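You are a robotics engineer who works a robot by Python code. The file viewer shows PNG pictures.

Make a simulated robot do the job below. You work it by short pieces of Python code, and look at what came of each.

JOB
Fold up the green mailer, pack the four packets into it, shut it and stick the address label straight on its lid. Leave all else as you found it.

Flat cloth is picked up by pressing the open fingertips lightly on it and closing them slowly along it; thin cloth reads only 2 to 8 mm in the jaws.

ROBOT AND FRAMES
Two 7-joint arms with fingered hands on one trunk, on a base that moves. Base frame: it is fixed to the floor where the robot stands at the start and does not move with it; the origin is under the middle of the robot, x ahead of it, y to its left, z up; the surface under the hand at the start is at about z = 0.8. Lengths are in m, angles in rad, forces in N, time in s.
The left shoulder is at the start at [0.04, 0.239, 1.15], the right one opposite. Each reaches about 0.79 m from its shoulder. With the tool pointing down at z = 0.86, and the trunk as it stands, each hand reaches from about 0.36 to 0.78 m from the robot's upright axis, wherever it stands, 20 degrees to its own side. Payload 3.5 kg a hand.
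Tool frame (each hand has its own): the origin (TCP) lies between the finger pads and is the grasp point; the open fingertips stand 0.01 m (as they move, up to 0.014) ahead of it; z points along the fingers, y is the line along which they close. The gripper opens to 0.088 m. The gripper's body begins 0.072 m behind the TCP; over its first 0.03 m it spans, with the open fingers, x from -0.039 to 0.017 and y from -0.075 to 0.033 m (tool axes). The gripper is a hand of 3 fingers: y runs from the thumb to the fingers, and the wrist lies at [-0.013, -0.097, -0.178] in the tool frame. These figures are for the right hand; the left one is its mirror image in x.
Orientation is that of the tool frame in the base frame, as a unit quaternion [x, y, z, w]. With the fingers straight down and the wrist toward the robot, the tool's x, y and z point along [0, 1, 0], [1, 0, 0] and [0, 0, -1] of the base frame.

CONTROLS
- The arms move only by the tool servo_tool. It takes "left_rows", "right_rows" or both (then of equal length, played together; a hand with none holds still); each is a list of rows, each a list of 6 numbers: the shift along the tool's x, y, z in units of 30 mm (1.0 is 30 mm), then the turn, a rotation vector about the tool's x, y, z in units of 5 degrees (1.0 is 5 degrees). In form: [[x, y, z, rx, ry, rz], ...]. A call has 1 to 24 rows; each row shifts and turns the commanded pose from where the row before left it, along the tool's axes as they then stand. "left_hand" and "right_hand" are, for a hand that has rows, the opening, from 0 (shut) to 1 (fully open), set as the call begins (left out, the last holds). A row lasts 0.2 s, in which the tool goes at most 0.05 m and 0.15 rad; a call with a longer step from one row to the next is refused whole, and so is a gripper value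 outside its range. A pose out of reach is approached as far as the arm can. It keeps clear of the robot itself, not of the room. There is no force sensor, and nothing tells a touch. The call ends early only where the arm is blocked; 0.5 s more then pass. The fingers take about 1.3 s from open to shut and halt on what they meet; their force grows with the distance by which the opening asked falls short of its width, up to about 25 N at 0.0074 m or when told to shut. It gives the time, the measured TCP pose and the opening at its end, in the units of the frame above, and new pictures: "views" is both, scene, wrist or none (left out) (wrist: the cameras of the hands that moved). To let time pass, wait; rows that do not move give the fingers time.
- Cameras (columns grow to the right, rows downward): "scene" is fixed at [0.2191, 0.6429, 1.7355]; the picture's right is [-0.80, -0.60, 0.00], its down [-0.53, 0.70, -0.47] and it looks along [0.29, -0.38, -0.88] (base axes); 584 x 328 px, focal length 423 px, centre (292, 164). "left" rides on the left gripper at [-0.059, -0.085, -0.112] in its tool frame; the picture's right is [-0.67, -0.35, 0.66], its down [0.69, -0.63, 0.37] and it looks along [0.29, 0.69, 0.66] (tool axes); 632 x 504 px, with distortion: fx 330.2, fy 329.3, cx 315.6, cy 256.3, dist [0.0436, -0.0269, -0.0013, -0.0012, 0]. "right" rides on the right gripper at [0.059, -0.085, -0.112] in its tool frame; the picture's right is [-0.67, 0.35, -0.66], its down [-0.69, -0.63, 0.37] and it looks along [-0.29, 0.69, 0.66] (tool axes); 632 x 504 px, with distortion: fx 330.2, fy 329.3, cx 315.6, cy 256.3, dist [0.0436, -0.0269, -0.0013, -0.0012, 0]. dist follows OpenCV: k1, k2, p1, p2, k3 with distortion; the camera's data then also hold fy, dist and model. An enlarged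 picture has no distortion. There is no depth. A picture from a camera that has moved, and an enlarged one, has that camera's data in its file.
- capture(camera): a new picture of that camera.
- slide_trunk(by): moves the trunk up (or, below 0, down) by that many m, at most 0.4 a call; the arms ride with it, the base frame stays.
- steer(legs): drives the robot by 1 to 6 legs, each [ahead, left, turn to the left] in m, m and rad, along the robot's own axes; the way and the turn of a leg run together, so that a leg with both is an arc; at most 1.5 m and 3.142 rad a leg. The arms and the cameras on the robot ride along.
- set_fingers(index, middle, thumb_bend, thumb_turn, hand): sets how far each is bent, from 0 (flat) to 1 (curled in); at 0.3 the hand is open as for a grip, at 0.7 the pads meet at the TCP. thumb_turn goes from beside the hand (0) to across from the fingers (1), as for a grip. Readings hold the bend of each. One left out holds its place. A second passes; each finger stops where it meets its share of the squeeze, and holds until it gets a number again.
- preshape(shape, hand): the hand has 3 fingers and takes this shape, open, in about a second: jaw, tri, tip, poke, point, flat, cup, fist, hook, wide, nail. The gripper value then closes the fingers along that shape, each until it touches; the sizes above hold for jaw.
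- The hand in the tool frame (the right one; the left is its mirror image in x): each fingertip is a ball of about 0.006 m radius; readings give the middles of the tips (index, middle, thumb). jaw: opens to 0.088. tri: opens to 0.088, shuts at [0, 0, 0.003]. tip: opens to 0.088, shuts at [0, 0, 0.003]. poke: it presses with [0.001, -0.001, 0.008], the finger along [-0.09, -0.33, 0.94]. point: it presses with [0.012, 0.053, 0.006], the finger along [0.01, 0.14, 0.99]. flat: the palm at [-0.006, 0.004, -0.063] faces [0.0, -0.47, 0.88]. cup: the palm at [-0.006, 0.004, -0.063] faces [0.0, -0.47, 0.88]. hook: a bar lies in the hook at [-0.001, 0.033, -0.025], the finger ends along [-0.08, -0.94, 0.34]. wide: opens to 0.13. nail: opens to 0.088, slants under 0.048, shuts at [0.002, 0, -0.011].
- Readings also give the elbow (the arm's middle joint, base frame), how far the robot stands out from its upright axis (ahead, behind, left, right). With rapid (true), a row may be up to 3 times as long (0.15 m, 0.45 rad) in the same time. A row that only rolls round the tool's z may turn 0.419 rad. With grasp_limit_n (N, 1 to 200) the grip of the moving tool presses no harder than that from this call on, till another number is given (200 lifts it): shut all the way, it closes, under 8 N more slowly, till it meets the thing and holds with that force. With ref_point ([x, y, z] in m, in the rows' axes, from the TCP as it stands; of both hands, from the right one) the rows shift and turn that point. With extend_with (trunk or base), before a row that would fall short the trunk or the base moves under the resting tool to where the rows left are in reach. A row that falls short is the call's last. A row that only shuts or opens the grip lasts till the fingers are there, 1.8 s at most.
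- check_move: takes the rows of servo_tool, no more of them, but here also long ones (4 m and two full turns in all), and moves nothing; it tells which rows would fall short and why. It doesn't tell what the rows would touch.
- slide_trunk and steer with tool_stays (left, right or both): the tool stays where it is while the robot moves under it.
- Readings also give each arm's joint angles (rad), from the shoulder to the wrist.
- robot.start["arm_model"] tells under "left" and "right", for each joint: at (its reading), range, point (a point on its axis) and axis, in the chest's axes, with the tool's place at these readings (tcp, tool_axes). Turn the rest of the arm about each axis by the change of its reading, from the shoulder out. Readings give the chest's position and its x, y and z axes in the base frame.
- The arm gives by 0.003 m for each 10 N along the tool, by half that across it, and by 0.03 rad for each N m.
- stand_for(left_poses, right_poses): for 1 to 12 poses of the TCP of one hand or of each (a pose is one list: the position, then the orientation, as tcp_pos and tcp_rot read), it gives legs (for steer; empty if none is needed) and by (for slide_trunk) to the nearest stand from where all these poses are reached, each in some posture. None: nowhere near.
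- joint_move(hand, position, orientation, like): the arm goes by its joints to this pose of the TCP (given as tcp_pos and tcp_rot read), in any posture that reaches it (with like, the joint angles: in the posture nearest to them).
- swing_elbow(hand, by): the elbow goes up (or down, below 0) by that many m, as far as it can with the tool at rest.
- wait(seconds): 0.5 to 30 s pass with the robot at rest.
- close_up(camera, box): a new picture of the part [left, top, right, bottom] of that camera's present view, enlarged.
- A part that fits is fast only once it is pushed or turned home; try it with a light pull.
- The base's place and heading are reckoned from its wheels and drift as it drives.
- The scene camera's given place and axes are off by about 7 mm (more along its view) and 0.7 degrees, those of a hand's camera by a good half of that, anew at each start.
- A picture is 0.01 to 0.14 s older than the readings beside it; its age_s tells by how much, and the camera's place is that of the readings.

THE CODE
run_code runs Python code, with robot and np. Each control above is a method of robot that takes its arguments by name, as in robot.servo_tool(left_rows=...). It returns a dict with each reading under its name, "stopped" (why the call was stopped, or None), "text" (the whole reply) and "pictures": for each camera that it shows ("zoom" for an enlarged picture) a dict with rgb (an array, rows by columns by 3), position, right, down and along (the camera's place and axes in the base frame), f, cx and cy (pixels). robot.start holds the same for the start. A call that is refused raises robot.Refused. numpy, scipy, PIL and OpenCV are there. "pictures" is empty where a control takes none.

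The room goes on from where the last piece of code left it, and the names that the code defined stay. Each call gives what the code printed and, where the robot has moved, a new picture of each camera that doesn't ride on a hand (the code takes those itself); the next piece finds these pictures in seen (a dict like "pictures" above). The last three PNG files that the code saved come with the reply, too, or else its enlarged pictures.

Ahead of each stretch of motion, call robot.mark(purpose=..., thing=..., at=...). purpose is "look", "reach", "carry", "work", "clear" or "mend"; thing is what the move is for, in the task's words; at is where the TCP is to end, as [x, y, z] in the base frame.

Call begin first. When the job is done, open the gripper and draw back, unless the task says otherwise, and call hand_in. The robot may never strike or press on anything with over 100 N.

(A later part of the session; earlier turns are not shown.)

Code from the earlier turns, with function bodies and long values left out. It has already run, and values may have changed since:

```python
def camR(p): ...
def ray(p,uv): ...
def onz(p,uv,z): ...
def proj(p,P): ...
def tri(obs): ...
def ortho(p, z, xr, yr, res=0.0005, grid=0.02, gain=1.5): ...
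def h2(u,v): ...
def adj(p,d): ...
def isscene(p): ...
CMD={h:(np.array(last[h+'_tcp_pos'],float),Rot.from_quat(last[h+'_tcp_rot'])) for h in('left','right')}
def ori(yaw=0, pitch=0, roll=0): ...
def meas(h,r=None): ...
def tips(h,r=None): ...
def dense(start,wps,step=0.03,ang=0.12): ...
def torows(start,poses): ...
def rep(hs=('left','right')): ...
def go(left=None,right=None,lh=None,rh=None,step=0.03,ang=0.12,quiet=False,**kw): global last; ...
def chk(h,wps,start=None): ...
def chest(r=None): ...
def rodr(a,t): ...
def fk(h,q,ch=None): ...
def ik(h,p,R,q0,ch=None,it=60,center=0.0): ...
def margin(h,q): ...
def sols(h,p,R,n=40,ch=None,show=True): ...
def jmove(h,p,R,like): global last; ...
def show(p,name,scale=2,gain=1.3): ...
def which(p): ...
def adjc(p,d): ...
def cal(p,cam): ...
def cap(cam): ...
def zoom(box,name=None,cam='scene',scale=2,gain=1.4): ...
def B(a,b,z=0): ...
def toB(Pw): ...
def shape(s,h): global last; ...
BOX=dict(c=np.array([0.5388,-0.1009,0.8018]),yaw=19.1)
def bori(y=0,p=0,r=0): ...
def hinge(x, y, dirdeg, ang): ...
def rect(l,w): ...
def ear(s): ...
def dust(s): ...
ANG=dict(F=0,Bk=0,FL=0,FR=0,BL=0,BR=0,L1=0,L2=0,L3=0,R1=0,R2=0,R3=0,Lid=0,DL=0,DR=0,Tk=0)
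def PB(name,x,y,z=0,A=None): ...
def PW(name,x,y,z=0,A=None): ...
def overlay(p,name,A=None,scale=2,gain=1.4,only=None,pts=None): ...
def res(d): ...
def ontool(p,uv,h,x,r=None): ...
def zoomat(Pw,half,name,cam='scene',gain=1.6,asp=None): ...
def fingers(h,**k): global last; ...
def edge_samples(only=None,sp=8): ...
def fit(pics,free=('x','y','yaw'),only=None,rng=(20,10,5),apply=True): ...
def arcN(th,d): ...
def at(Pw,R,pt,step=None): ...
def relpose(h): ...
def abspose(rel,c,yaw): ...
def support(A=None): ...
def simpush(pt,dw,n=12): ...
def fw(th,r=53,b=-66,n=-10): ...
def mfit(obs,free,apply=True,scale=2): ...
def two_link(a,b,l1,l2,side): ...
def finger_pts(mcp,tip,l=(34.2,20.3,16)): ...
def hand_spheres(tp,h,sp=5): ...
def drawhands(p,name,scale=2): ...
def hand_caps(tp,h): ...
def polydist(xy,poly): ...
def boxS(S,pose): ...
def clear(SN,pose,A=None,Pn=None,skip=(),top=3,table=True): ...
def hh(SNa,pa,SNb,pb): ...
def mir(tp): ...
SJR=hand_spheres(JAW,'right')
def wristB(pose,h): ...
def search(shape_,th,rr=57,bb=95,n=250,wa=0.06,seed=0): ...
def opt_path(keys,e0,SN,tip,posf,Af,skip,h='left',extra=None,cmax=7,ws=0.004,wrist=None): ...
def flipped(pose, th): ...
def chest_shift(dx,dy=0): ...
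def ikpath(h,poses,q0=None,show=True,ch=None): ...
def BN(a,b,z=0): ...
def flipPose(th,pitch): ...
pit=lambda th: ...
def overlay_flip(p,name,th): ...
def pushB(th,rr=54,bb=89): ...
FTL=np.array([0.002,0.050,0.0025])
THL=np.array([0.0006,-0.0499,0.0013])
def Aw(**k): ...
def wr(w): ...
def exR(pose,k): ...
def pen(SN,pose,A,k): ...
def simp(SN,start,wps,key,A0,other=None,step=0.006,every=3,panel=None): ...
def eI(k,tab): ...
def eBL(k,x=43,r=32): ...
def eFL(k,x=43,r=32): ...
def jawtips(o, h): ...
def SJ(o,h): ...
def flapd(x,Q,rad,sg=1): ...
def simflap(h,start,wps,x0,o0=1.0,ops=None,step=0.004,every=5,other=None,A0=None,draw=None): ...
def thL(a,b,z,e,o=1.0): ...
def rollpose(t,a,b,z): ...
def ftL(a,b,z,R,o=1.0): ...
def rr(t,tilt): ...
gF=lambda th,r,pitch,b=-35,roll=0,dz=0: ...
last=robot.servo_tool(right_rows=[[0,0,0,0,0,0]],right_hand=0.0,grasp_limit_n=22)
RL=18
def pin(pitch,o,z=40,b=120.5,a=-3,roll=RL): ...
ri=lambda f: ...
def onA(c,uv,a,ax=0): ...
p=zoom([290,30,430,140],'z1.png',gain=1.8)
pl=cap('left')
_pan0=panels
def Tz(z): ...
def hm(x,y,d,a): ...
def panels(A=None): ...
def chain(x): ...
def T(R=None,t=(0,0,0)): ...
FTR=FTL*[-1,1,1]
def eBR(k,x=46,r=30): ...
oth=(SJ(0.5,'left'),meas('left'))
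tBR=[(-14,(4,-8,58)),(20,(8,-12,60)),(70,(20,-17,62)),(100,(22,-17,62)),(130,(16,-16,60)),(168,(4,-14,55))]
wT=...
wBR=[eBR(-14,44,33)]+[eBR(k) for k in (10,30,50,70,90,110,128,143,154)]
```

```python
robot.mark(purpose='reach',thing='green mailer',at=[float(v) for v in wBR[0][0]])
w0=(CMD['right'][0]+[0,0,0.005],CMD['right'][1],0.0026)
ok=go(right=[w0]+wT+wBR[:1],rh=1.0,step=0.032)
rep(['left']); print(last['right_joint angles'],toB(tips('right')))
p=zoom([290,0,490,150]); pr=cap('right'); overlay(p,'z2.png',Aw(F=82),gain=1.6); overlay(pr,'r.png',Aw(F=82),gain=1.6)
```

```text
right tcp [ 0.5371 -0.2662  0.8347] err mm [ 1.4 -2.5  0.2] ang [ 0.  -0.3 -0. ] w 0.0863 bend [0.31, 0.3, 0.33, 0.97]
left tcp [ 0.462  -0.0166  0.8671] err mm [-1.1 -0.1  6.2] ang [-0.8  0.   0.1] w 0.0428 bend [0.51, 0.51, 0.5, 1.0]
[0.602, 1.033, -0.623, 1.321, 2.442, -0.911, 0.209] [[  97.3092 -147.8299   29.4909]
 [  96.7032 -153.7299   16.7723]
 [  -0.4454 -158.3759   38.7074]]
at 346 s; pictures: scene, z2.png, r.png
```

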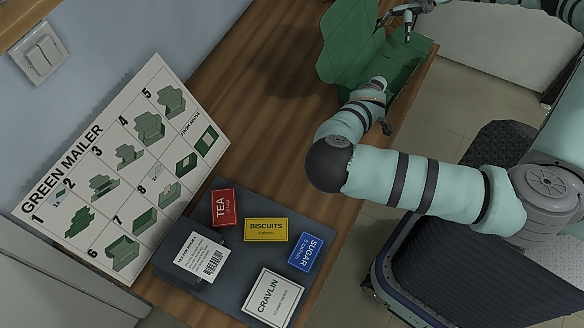

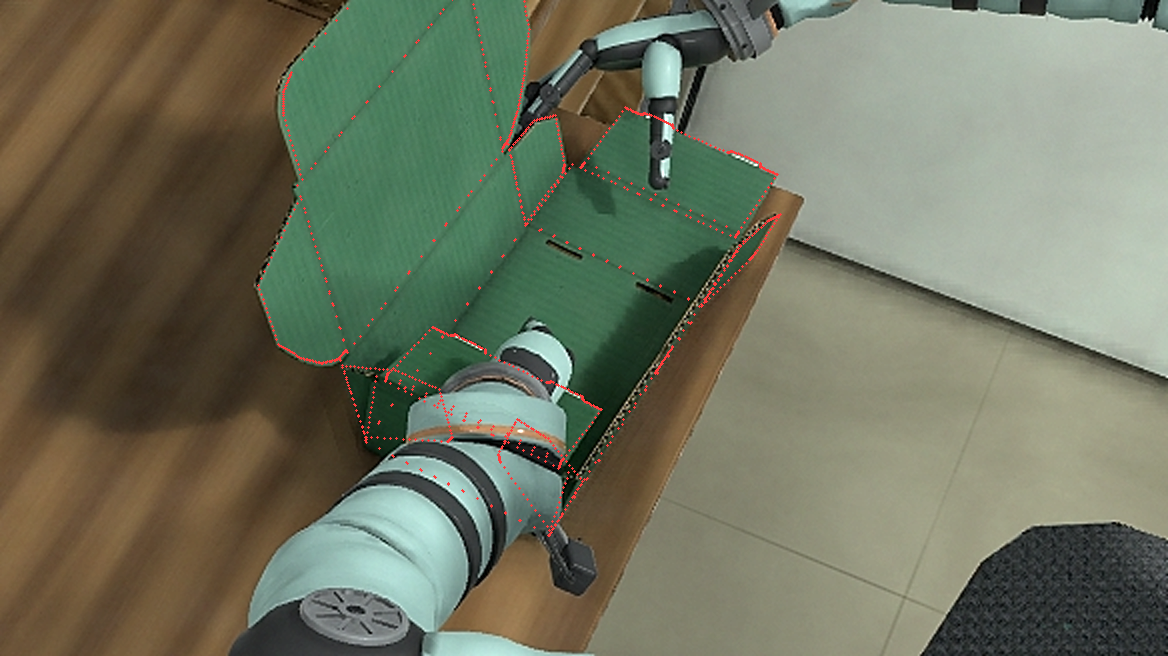

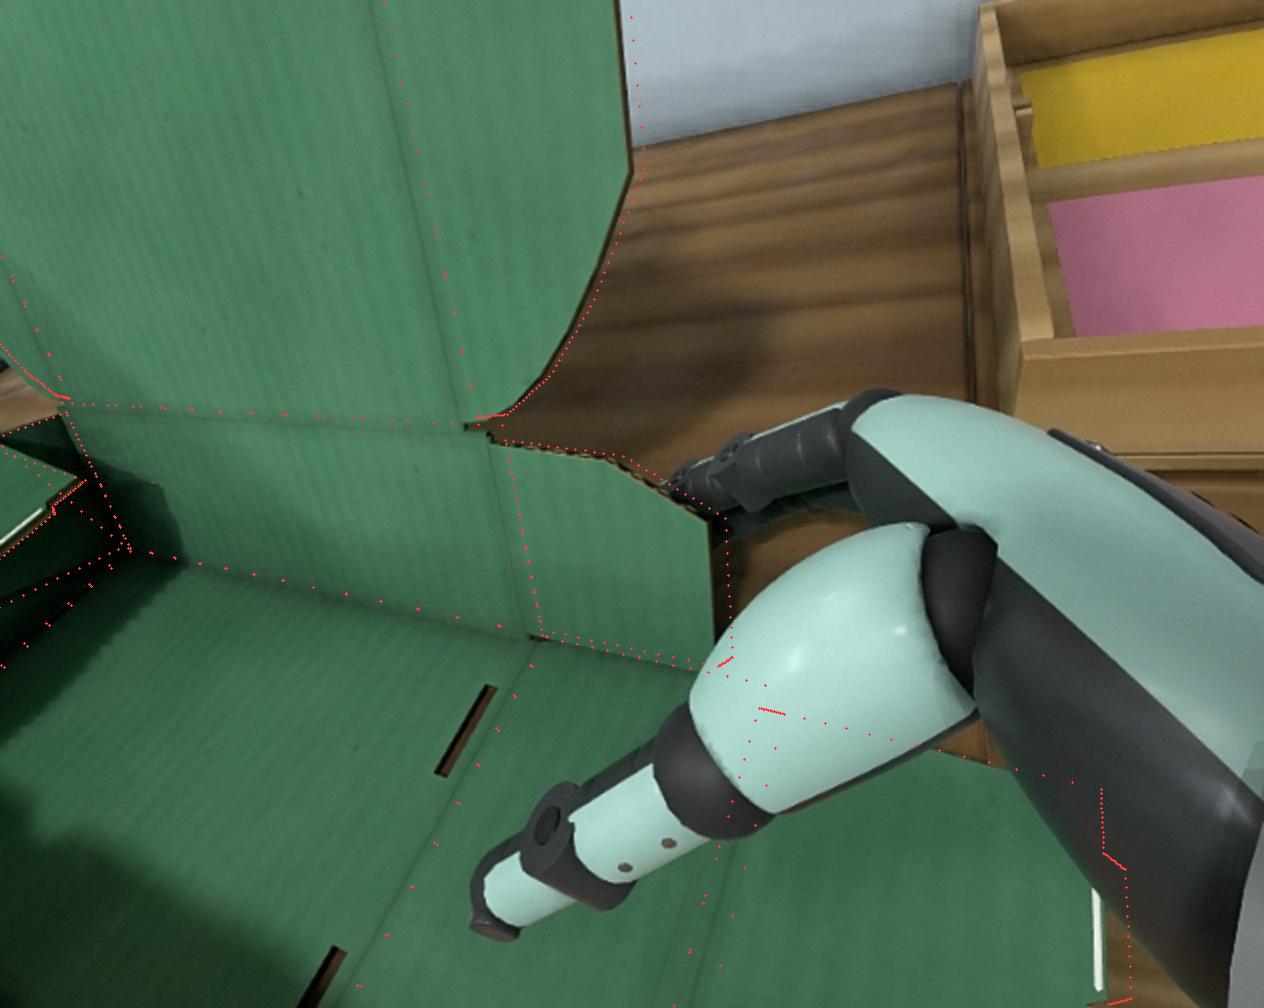

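```python
BOX['c']=BOX['c']+[0,0.0015,0]
wBR=[eBR(k) for k in (10,30,50,70,90,110,128,143,154)]
gE=lambda bk,ear,lean,dz=0,x=44,r=33:(B(*(PB('BR',x,r,-1.3,Aw(Bk=bk,BR=ear))+[0,0,dz])),bori(90,0,lean))
e1=wBR[-1]; f1=toB(e1[0]+e1[1].apply(FTR)); print(f1)
wX=[at(B(f1[0]-8,f1[1]-8,f1[2]+22),bori(12,-12,48),FTR),at(B(f1[0]-12,f1[1]-8,88),bori(35,-6,30),FTR),(B(30,-116,88),bori(85,0,-2)),gE(68,86,-6)]
Pp=dense(e1,wX,0.012,0.12)
for i,pose in enumerate(Pp): print(i,clear(SJ(1 if i<3 else 0.6,'right'),pose,Aw(F=82,BR=86),top=1,skip=[('','BR')] if i<6 else ()),end='; ')
print(); ikpath('right',wBR[::3]+[e1]+wX+[gE(80,88,-17),gE(91,89,-28)])
print(clear(SJ(0.03,'right'),gE(91,89,-28),Aw(Bk=91,F=82,BR=89),skip=[('','BR')]))
```

```text
[ 50.0033 -71.3392  38.8555]
0 [(20.4, 'th2', 'F')]; 1 [(22.1, 'th2', 'F')]; 2 [(24.9, 'th2', 'F')]; 3 [(36.6, 'th2', 'F')]; 4 [(39.7, 'th2', 'F')]; 5 [(44.0, 'th2', 'F')]; 6 [(20.6, 'mid3', 'BR')]; 7 [(21.7, 'mid3', 'BR')]; 8 [(22.7, 'mid3', 'BR')]; 9 [(23.6, 'mid3', 'BR')]; 10 [(24.4, 'mid3', 'BR')]; 11 [(25.0, 'mid3', 'BR')]; 12 [(25.4, 'mid3', 'BR')]; 13 [(25.7, 'mid3', 'BR')]; 14 [(25.6, 'mid3', 'BR')]; 15 [(25.3, 'mid3', 'BR')]; 16 [(22.7, 'mid3', 'BR')]; 17 [(23.0, 'mid3', 'BR')]; 18 [(20.4, 'th1', 'BR')]; 19 [(18.1, 'th1', 'BR')]; 
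  q [ 0.57  1.02 -0.54  1.33  2.43 -1.05  0.31] e 0.000 m 0.43 elb [ 0.19 -0.48  1.  ]
  q [ 0.61  1.02 -0.52  1.32  2.52 -1.4   0.46] e 0.000 m 0.34 elb [ 0.2  -0.48  1.01]
  q [ 0.56  0.99 -0.49  1.52  2.3  -1.2   0.57] e 0.000 m 0.56 elb [ 0.19 -0.47  0.99]
  q [ 0.53  0.98 -0.51  1.65  2.04 -0.99  0.72] e 0.000 m 0.82 elb [ 0.19 -0.47  0.99]
  q [ 0.57  1.06 -0.51  1.73  2.   -1.07  0.73] e 0.000 m 0.78 elb [ 0.19 -0.48  1.01]
  q [ 0.73  1.05 -0.52  1.66  2.1  -1.4   0.4 ] e 0.000 m 0.76 elb [ 0.22 -0.47  1.03]
  q [ 0.84  0.88 -0.47  1.52  2.13 -1.72 -0.51] e 0.000 m 0.73 elb [ 0.26 -0.44  1.02]
  q [ 0.79  0.8  -0.45  1.45  2.04 -1.69 -0.7 ] e 0.000 m 0.82 elb [ 0.26 -0.42  0.99]
  q [ 0.63  0.81 -0.36  1.65  1.86 -1.53 -0.81] e 0.000 m 0.87 elb [ 0.22 -0.44  0.97]
  q [ 0.47  0.78 -0.28  1.78  1.69 -1.37 -0.96] e 0.000 m 0.73 elb [ 0.18 -0.44  0.95]
[(21.0, 'idx3', 'base'), (21.9, 'idx3', 'R1'), (24.0, 'idx3', 'table')]
at 346 s; pictures: none, as the robot has not moved
```

```python
robot.mark(purpose='work',thing='green mailer',at=[float(v) for v in wBR[-1][0]])
ok=go(right=wBR,step=0.02)
if ok:
    robot.mark(purpose='reach',thing='green mailer',at=[float(v) for v in wX[-1][0]])
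    ok=go(right=wX[:2],step=0.02,quiet=True) and go(right=wX[2:3],rh=0.6,step=0.025,ang=0.14)
rep(['left']); ANG.update(BR=85,F=82)
p=zoom([290,0,490,150]); pr=cap('right'); overlay(p,'z2.png',gain=1.6); overlay(pr,'r.png',gain=1.6)
```

```text
right tcp [ 0.487  -0.1906  0.857 ] err mm [0.9 0.9 0.7] ang [-0.  -0.1 -0.3] w 0.0852 bend [0.32, 0.31, 0.3, 0.97]
right tcp [ 0.5178 -0.2267  0.8894] err mm [ 2.5 -0.3 -0.4] ang [ 0.1 -0.1 -0.1] w 0.0535 bend [0.46, 0.47, 0.45, 0.99]
left tcp [ 0.4633 -0.0159  0.8672] err mm [0.2 0.6 6.3] ang [-0.7  0.   0.1] w 0.0431 bend [0.5, 0.51, 0.5, 1.0]
at 353 s; pictures: scene, z2.png, r.png
```

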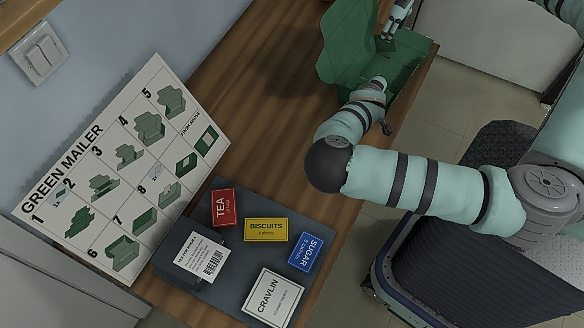

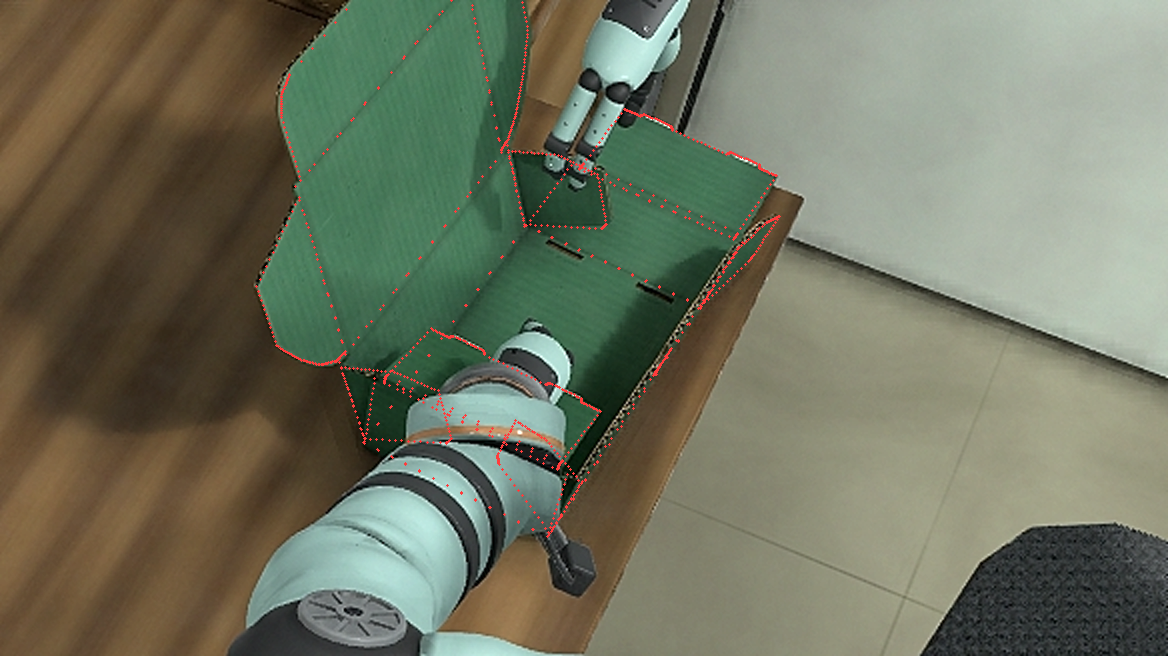

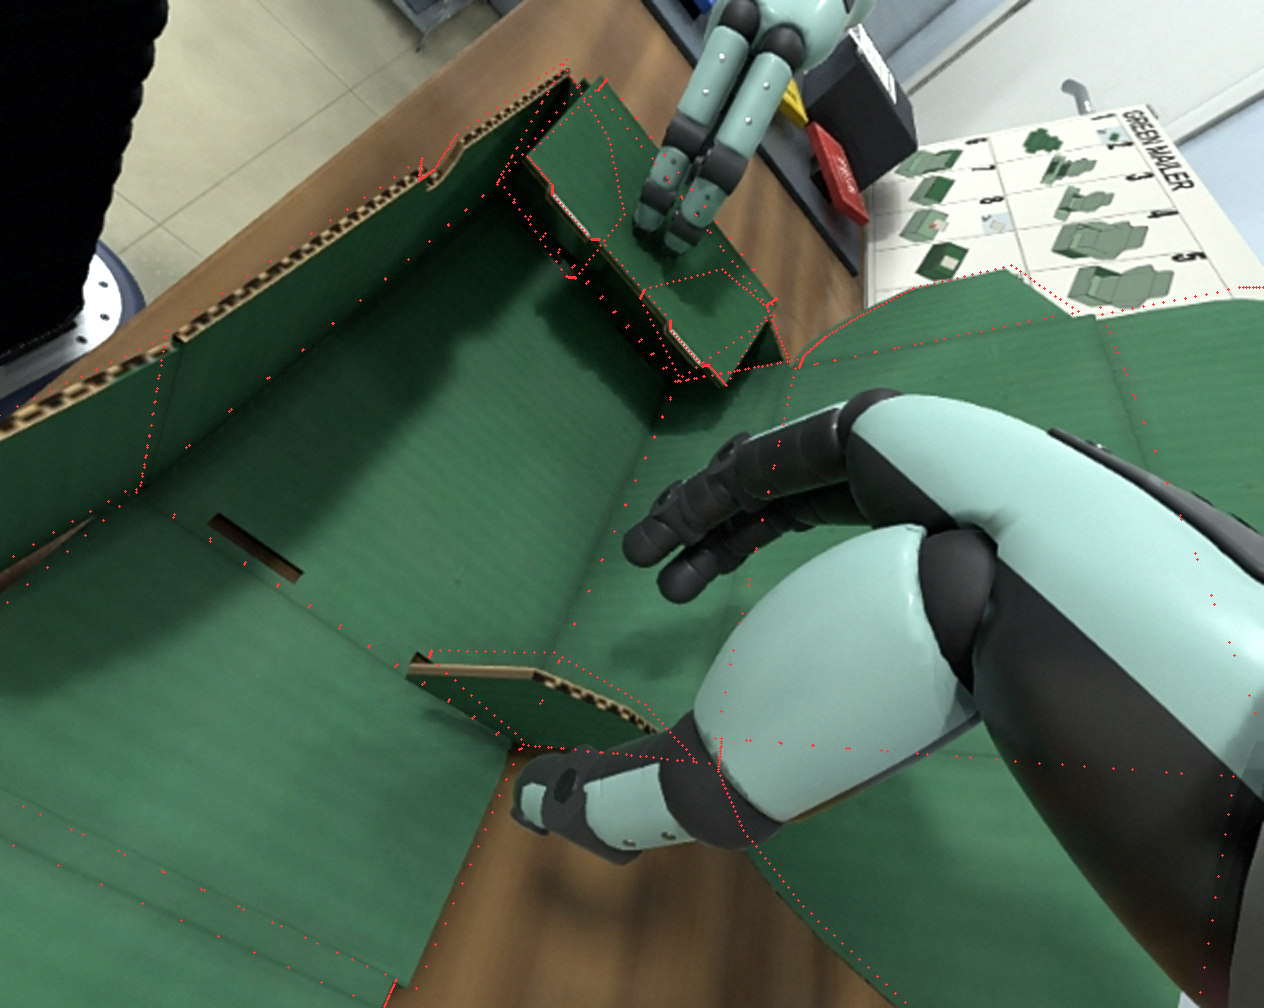

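```python
robot.mark(purpose='reach',thing='green mailer',at=[float(v) for v in gE(68,85,-6)[0]])
ok=go(right=[gE(68,85,-6)],step=0.02,quiet=True)
last=robot.servo_tool(right_rows=[[0,0,0,0,0,0]],right_hand=0.0,grasp_limit_n=22); rep(['right'])
robot.mark(purpose='work',thing='green mailer',at=[float(v) for v in gE(91,88,-28)[0]])
ok=ok and go(left=[pin(23,0.5,56,122.5,a=-5)],step=0.005,ang=0.06)
ok=ok and go(right=[gE(75,86,-12),gE(82,87,-19),gE(88,88,-25),gE(90,88,-27,-2)],step=0.005,ang=0.05)
print(toB(tips('left'))); ANG.update(Bk=90,BR=88,L2=35,L3=60,BL=92)
p=zoom([290,0,490,150]); pr=cap('right'); pl=cap('left'); overlay(p,'z2.png',gain=1.6); overlay(pr,'r.png',gain=1.7); show(pl,'l.png',gain=1.8)
```

```text
right tcp [ 0.5249 -0.2231  0.8496] err mm [2.4 0.3 0.8] ang [ 0.1  0.3 -0.1] w 0.0 bend [0.71, 0.71, 0.69, 1.0]
left tcp [ 0.466  -0.0146  0.8739] err mm [1.4 0.5 0.6] ang [-0.   0.1  0. ] w 0.041 bend [0.56, 0.51, 0.51, 1.0]
right tcp [ 0.5069 -0.22    0.8355] err mm [0.3 2.1 2.7] ang [ 0.3 -0.1  0.1] w 0.0 bend [0.71, 0.71, 0.68, 1.0]
[[-10.2774  71.4857  78.6362]
 [  3.3879  73.4253  82.3934]
 [ -5.3275 123.9787  58.1965]]
at 360 s; pictures: scene, z2.png, r.png, l.png
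```

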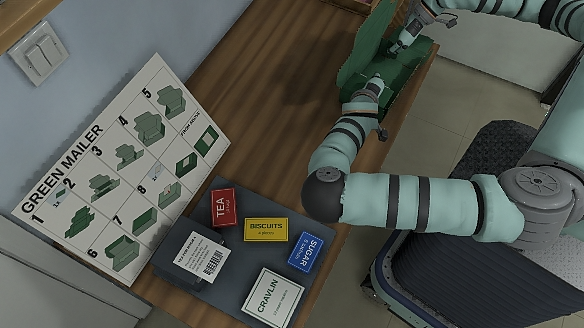

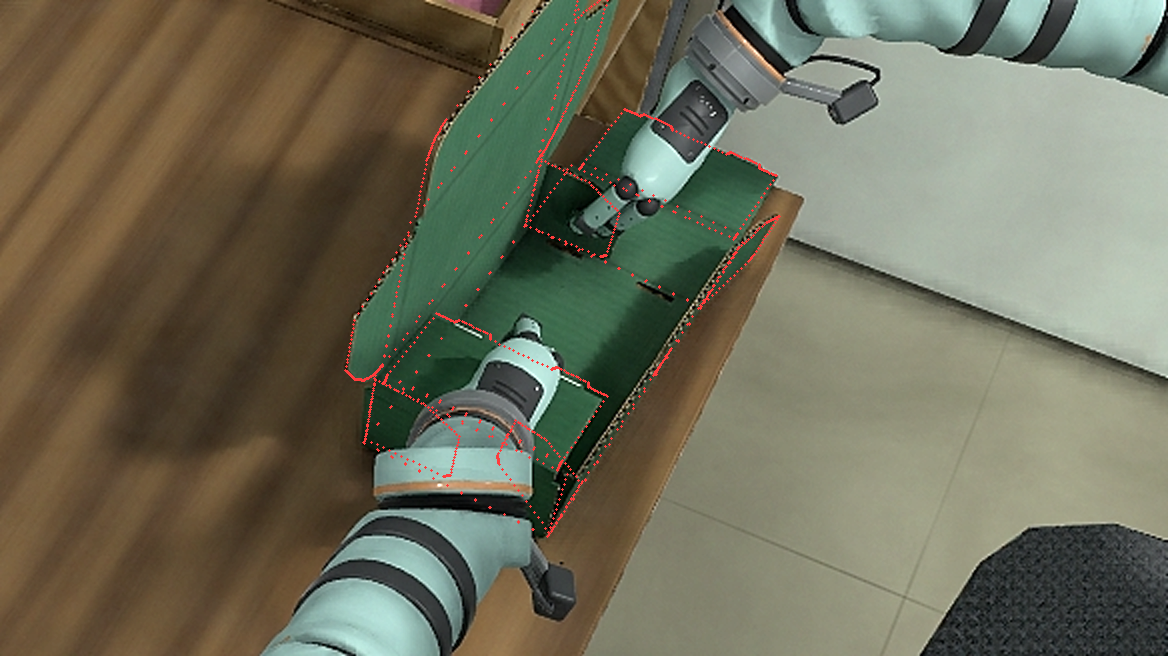

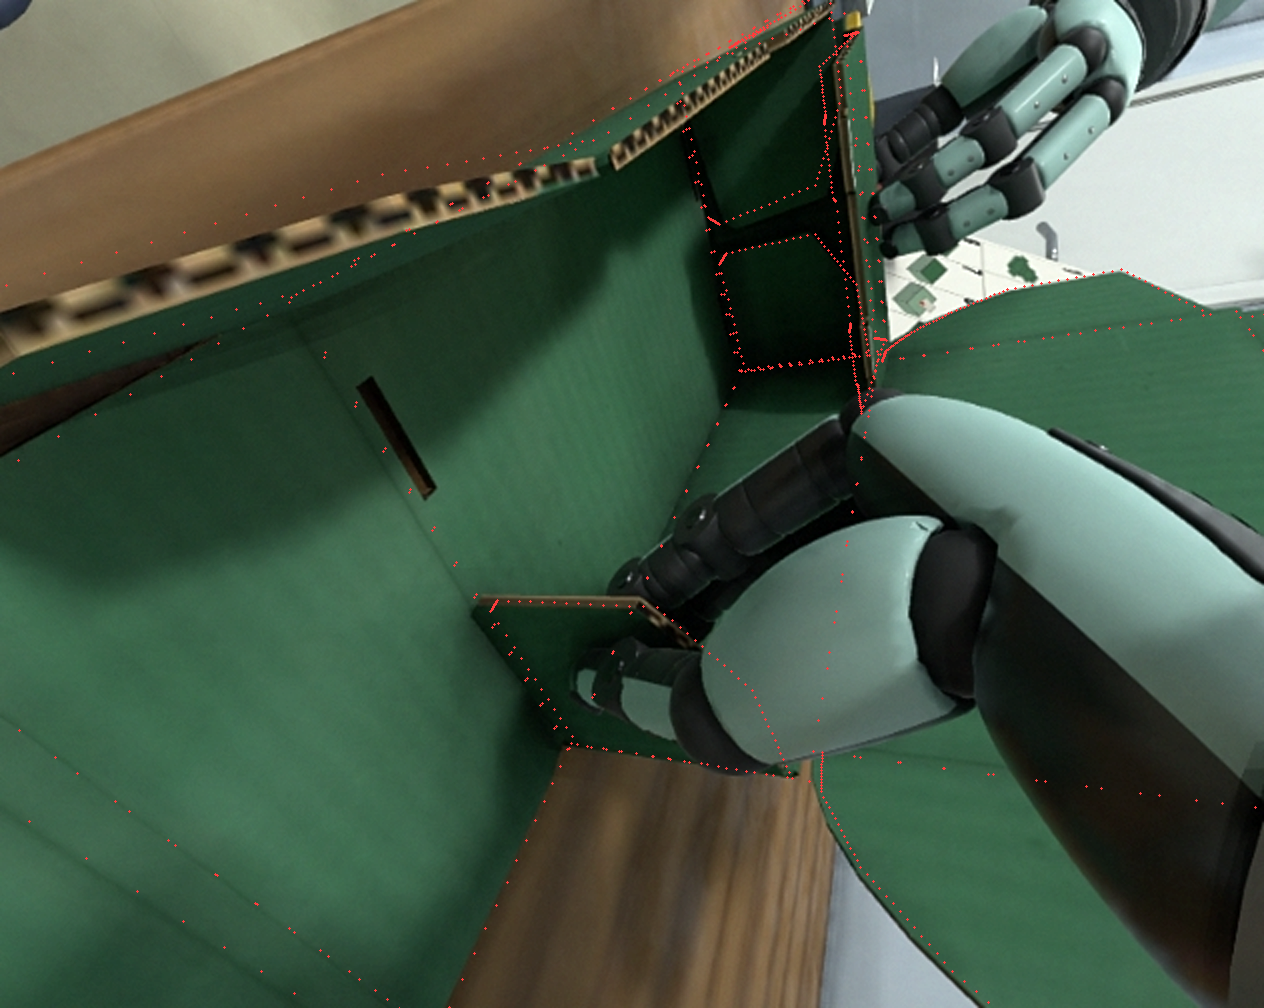

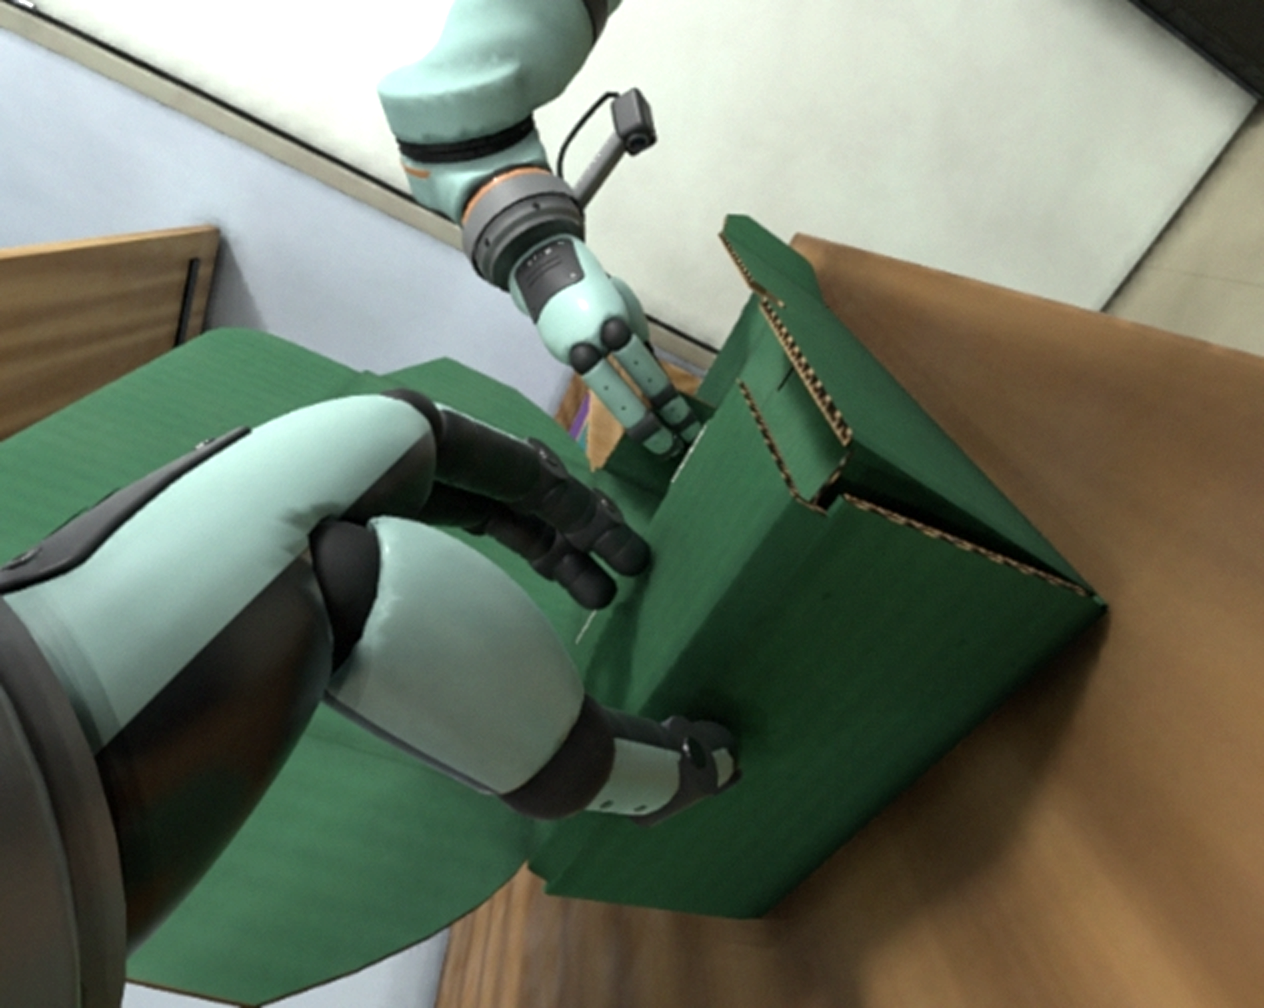

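```python
def err(h): return (meas(h)[0]-CMD[h][0])*1000
robot.mark(purpose='work',thing='green mailer',at=[float(v) for v in pin(2,0.2,28)[0]])
for a_,o_,z_,b_ in [(19,0.52,44,122),(12,0.45,36,121.5),(7,0.34,31,121)]:
    ok=go(left=[pin(a_,o_,z_,b_)],lh=o_,step=0.006,ang=0.05)
    print(toB(tips('left')).round(1).tolist())
    if not ok or np.linalg.norm(err('left'))>5.5: break
rep(['right']); ANG.update(L2=70,L3=85,FL=92)
p=zoom([290,30,430,140]); pr=cap('right'); pl=cap('left'); overlay(p,'z2.png',gain=1.6); zoom([290,0,470,220],'r.png',cam='right',gain=2.5); show(pl,'l.png',gain=1.8)
```

```text
left tcp [ 0.4674 -0.0176  0.8611] err mm [ 0.6 -0.3  1.3] ang [-0.1 -0.   0.1] w 0.046 bend [0.49, 0.49, 0.49, 1.0]
[[-7.7, 67.2, 64.5], [4.8, 68.1, 69.4], [-3.0, 122.7, 46.5]]
left tcp [ 0.4666 -0.0152  0.8502] err mm [-0.1  1.1  2.2] ang [0.2 0.1 0. ] w 0.0328 bend [0.56, 0.56, 0.55, 1.0]
[[-7.6, 76.8, 48.5], [4.2, 77.0, 52.9], [-4.3, 119.9, 42.4]]
left tcp [ 0.4666 -0.0134  0.8423] err mm [-0.  -0.5  2.1] ang [0.3 0.1 0.2] w 0.0276 bend [0.59, 0.6, 0.58, 1.0]
[[-8.1, 81.5, 38.8], [4.7, 81.8, 43.0], [-4.8, 116.7, 37.4]]
right tcp [ 0.5068 -0.22    0.8357] err mm [0.2 2.1 2.9] ang [ 0.3 -0.1  0.1] w 0.0 bend [0.71, 0.71, 0.69, 1.0]
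at 363 s; pictures: scene, z2.png, r.png, l.png
```

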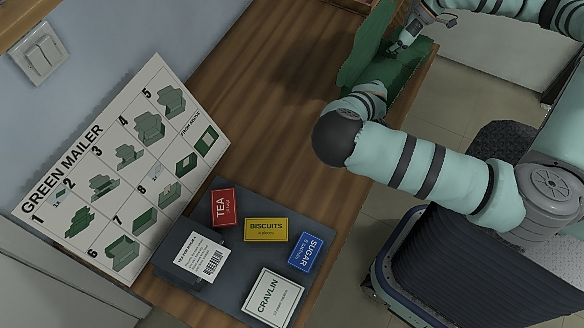

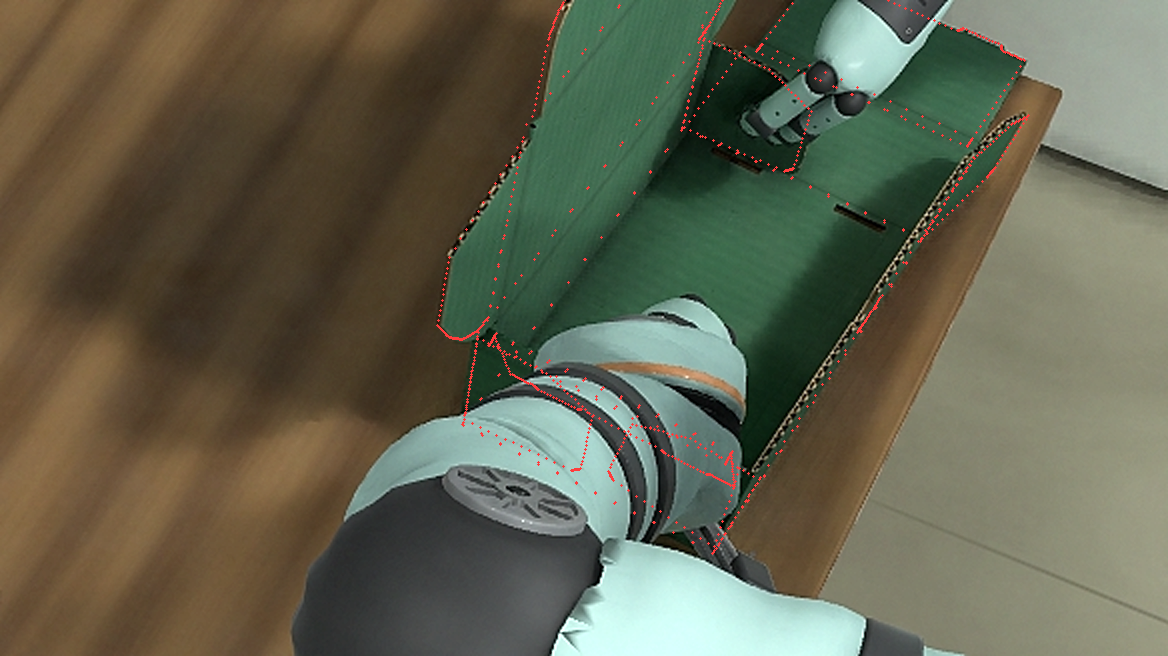

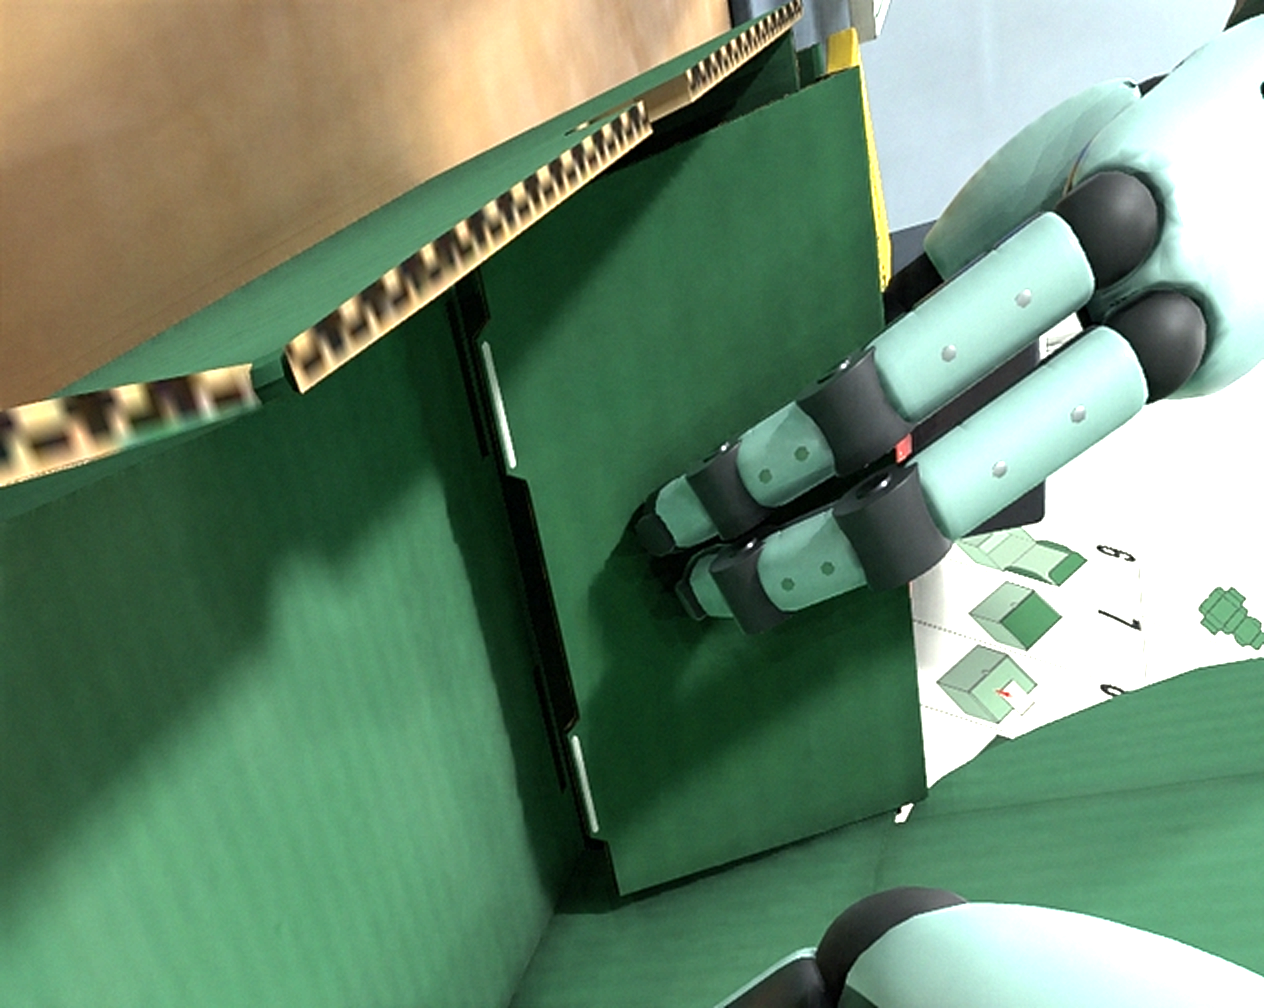

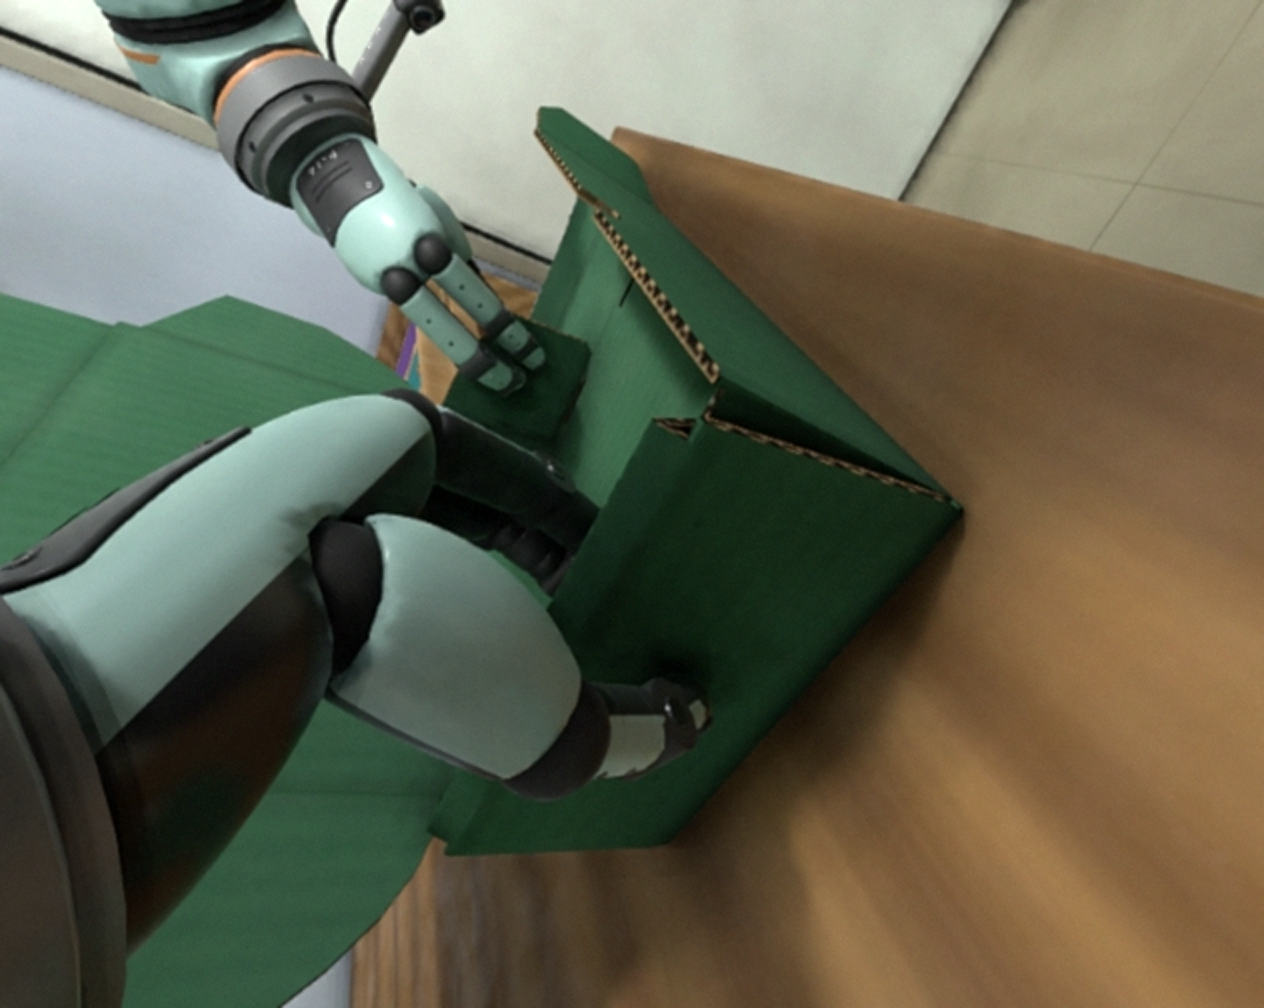

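```python
pw=lambda z,b=107.5,pitch=3,a=-3:(B(a,b,z),bori(-90,pitch,RL))
print(toB(CMD['left'][0]))
ok=go(left=[pw(28,106,4)],lh=0.2,step=0.004,ang=0.04); print(toB(tips('left')).round(1).tolist()); print(last['text'][:300])
if np.linalg.norm(err('left'))<5.5:
    ok=go(left=[pw(25,107.5,3)],lh=0.0,step=0.002,ang=0.04,grasp_limit_n=10); print(toB(tips('left')).round(1).tolist()); print(last['text'])
pl=cap('left'); zoom([290,0,470,220],'r.png',cam='right',gain=2.5); zoom([250,150,430,294],'l.png',cam='left',gain=2.5)
```

```text
[ -4.7746 100.16    38.3963]
left tcp [ 0.4667 -0.0083  0.8352] err mm [-1.3 -1.3  5.4] ang [0.  0.2 0.2] w 0.0175 bend [0.65, 0.65, 0.64, 1.0]
[[-9.1, 92.2, 31.0], [5.1, 92.4, 34.8], [-4.9, 113.6, 31.9]]
t: 364.8
left_tcp_pos: [0.4667, -0.0083, 0.8352]
left_tcp_rot: [0.987, 0.039, 0.156, 0.029]
left_gripper_width: 0.0175
left_shape: jaw
left_bend: [0.65, 0.65, 0.64, 1.0]
left_fingertips: [[-0.0055, 0.0124, 0.0017], [0.0091, 0.0125, 0.0024], [-0.0007, -0.0089, 0.0007]]
left_joint angles: [1.768, 0.69
at 365 s; pictures: scene, r.png, l.png
```

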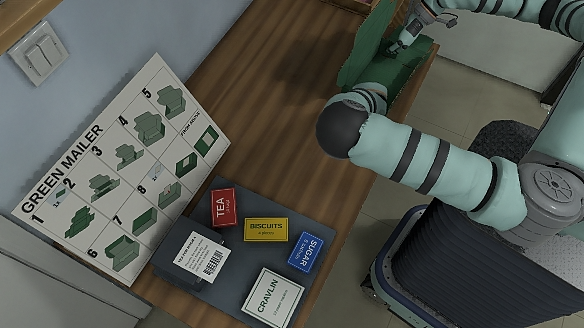

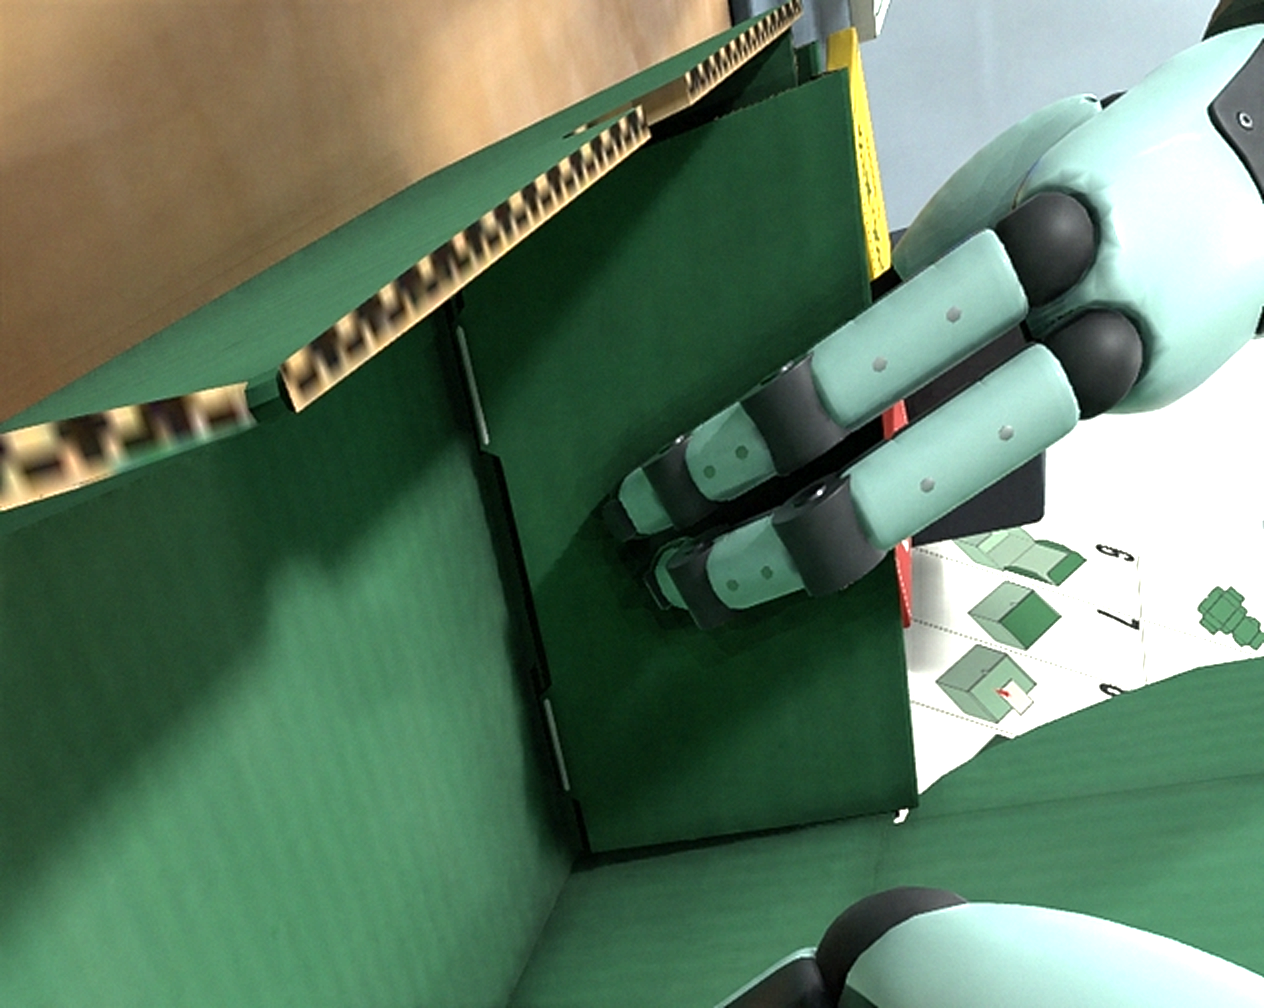

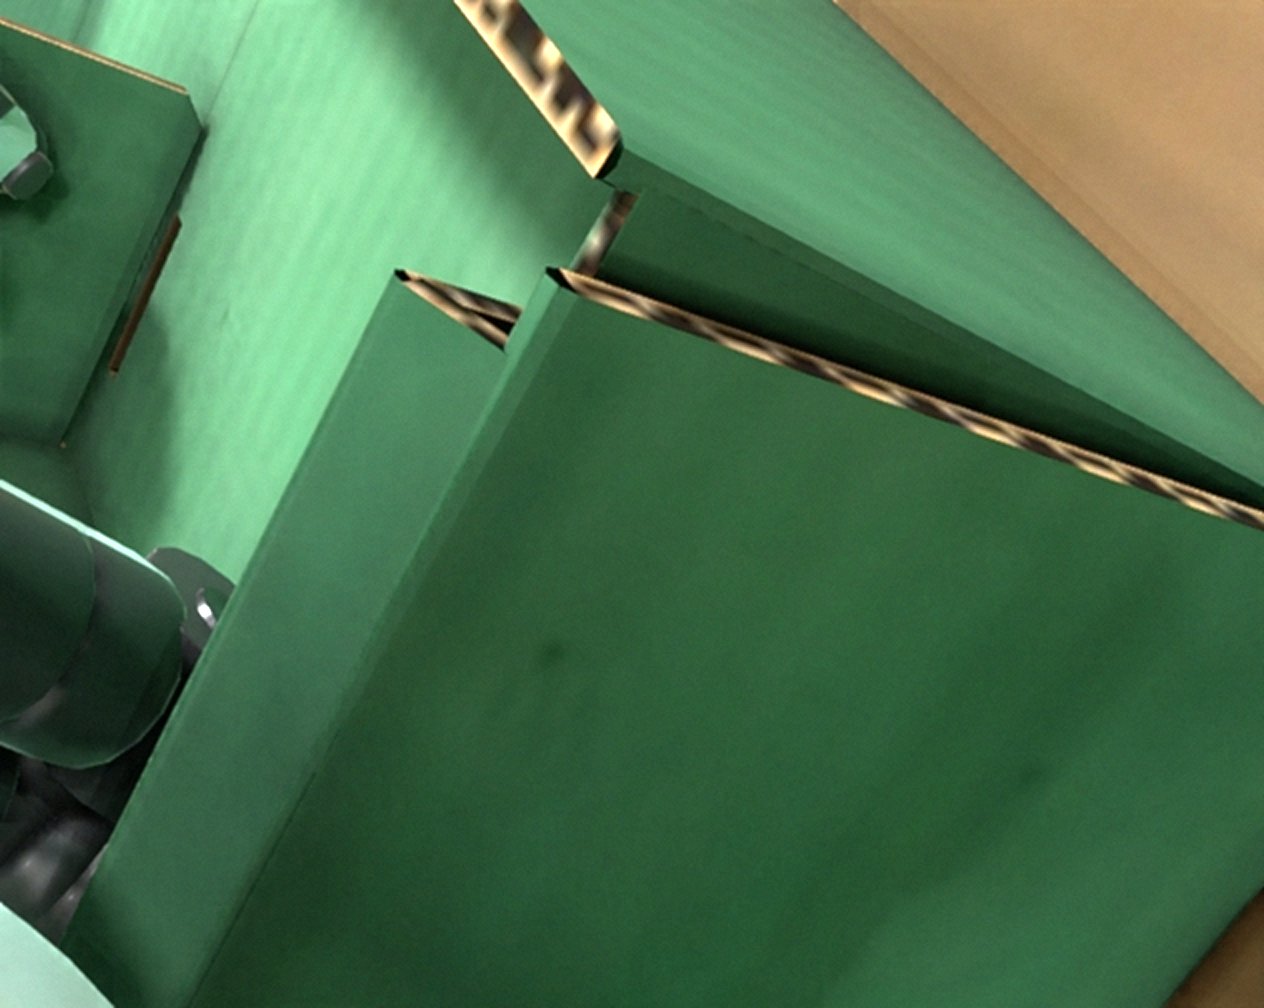

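```python
ok=go(left=[pw(32,107,4)],step=0.004,ang=0.04,quiet=True)
last=robot.servo_tool(left_rows=[[0,0,0,0,0,0]],left_hand=0.0,grasp_limit_n=12); rep(); print(toB(tips('left')).round(1).tolist()); print(last['text'])
pl=cap('left'); zoom([320,30,450,200],'r.png',cam='right',gain=2.8); zoom([250,150,430,294],'l.png',cam='left',gain=2.5)
```

```text
left tcp [ 0.4691 -0.006   0.8332] err mm [ 1.2  0.  -0.6] ang [0.1 0.3 0.2] w 0.0124 bend [0.63, 0.63, 0.65, 1.0]
right tcp [ 0.507  -0.2203  0.8355] err mm [0.4 1.8 2.7] ang [ 0.4  0.1 -0.1] w 0.0 bend [0.71, 0.71, 0.69, 1.0]
[[-5.3, 93.1, 27.6], [8.2, 93.3, 31.7], [-1.2, 114.1, 28.2]]
t: 366.8
left_tcp_pos: [0.4691, -0.006, 0.8332]
left_tcp_rot: [0.987, 0.039, 0.155, 0.028]
left_gripper_width: 0.0124
left_shape: jaw
left_bend: [0.63, 0.63, 0.65, 1.0]
left_fingertips: [[-0.0048, 0.0135, 0.0034], [0.0093, 0.0137, 0.0036], [-0.0002, -0.0074, 0.0028]]
left_joint angles: [1.768, 0.698, -2.023, 1.843, 0.469, -0.284, 0.986]
left_elbow: [0.365, 0.3095, 1.1934]
right_tcp_pos: [0.507, -0.2203, 0.8355]
right_tcp_rot: [-0.03, 0.972, 0.011, 0.233]
right_gripper_width: 0.0
right_shape: jaw
right_bend: [0.71, 0.71, 0.69, 1.0]
right_fingertips: [[0.0051, 0.0023, 0.0029], [-0.0098, 0.0037, 0.0028], [-0.0005, -0.0072, 0.0023]]
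right_joint angles: [0.525, 0.918, -0.415, 1.785, 1.747, -1.213, -0.97]
right_elbow: [0.1889, -0.4563, 0.9768]
left joints allow a turn about the tool's z of: [1.745, -2.618]
trunk travel left (down, up): [-0.225, 0.23]
robot x, y, heading: [-0.0025, 0.0029, 0.002]
stands out: [0.526, 0.23, 0.377, 0.537]
chest position: [0.0159, 0.0, 1.1476]
chest axes: [[0.9898, 0.0001, -0.1426], [0.0, 1.0, 0.0009], [0.1426, -0.0009, 0.9898]]
at 367 s; pictures: scene, r.png, l.png
```

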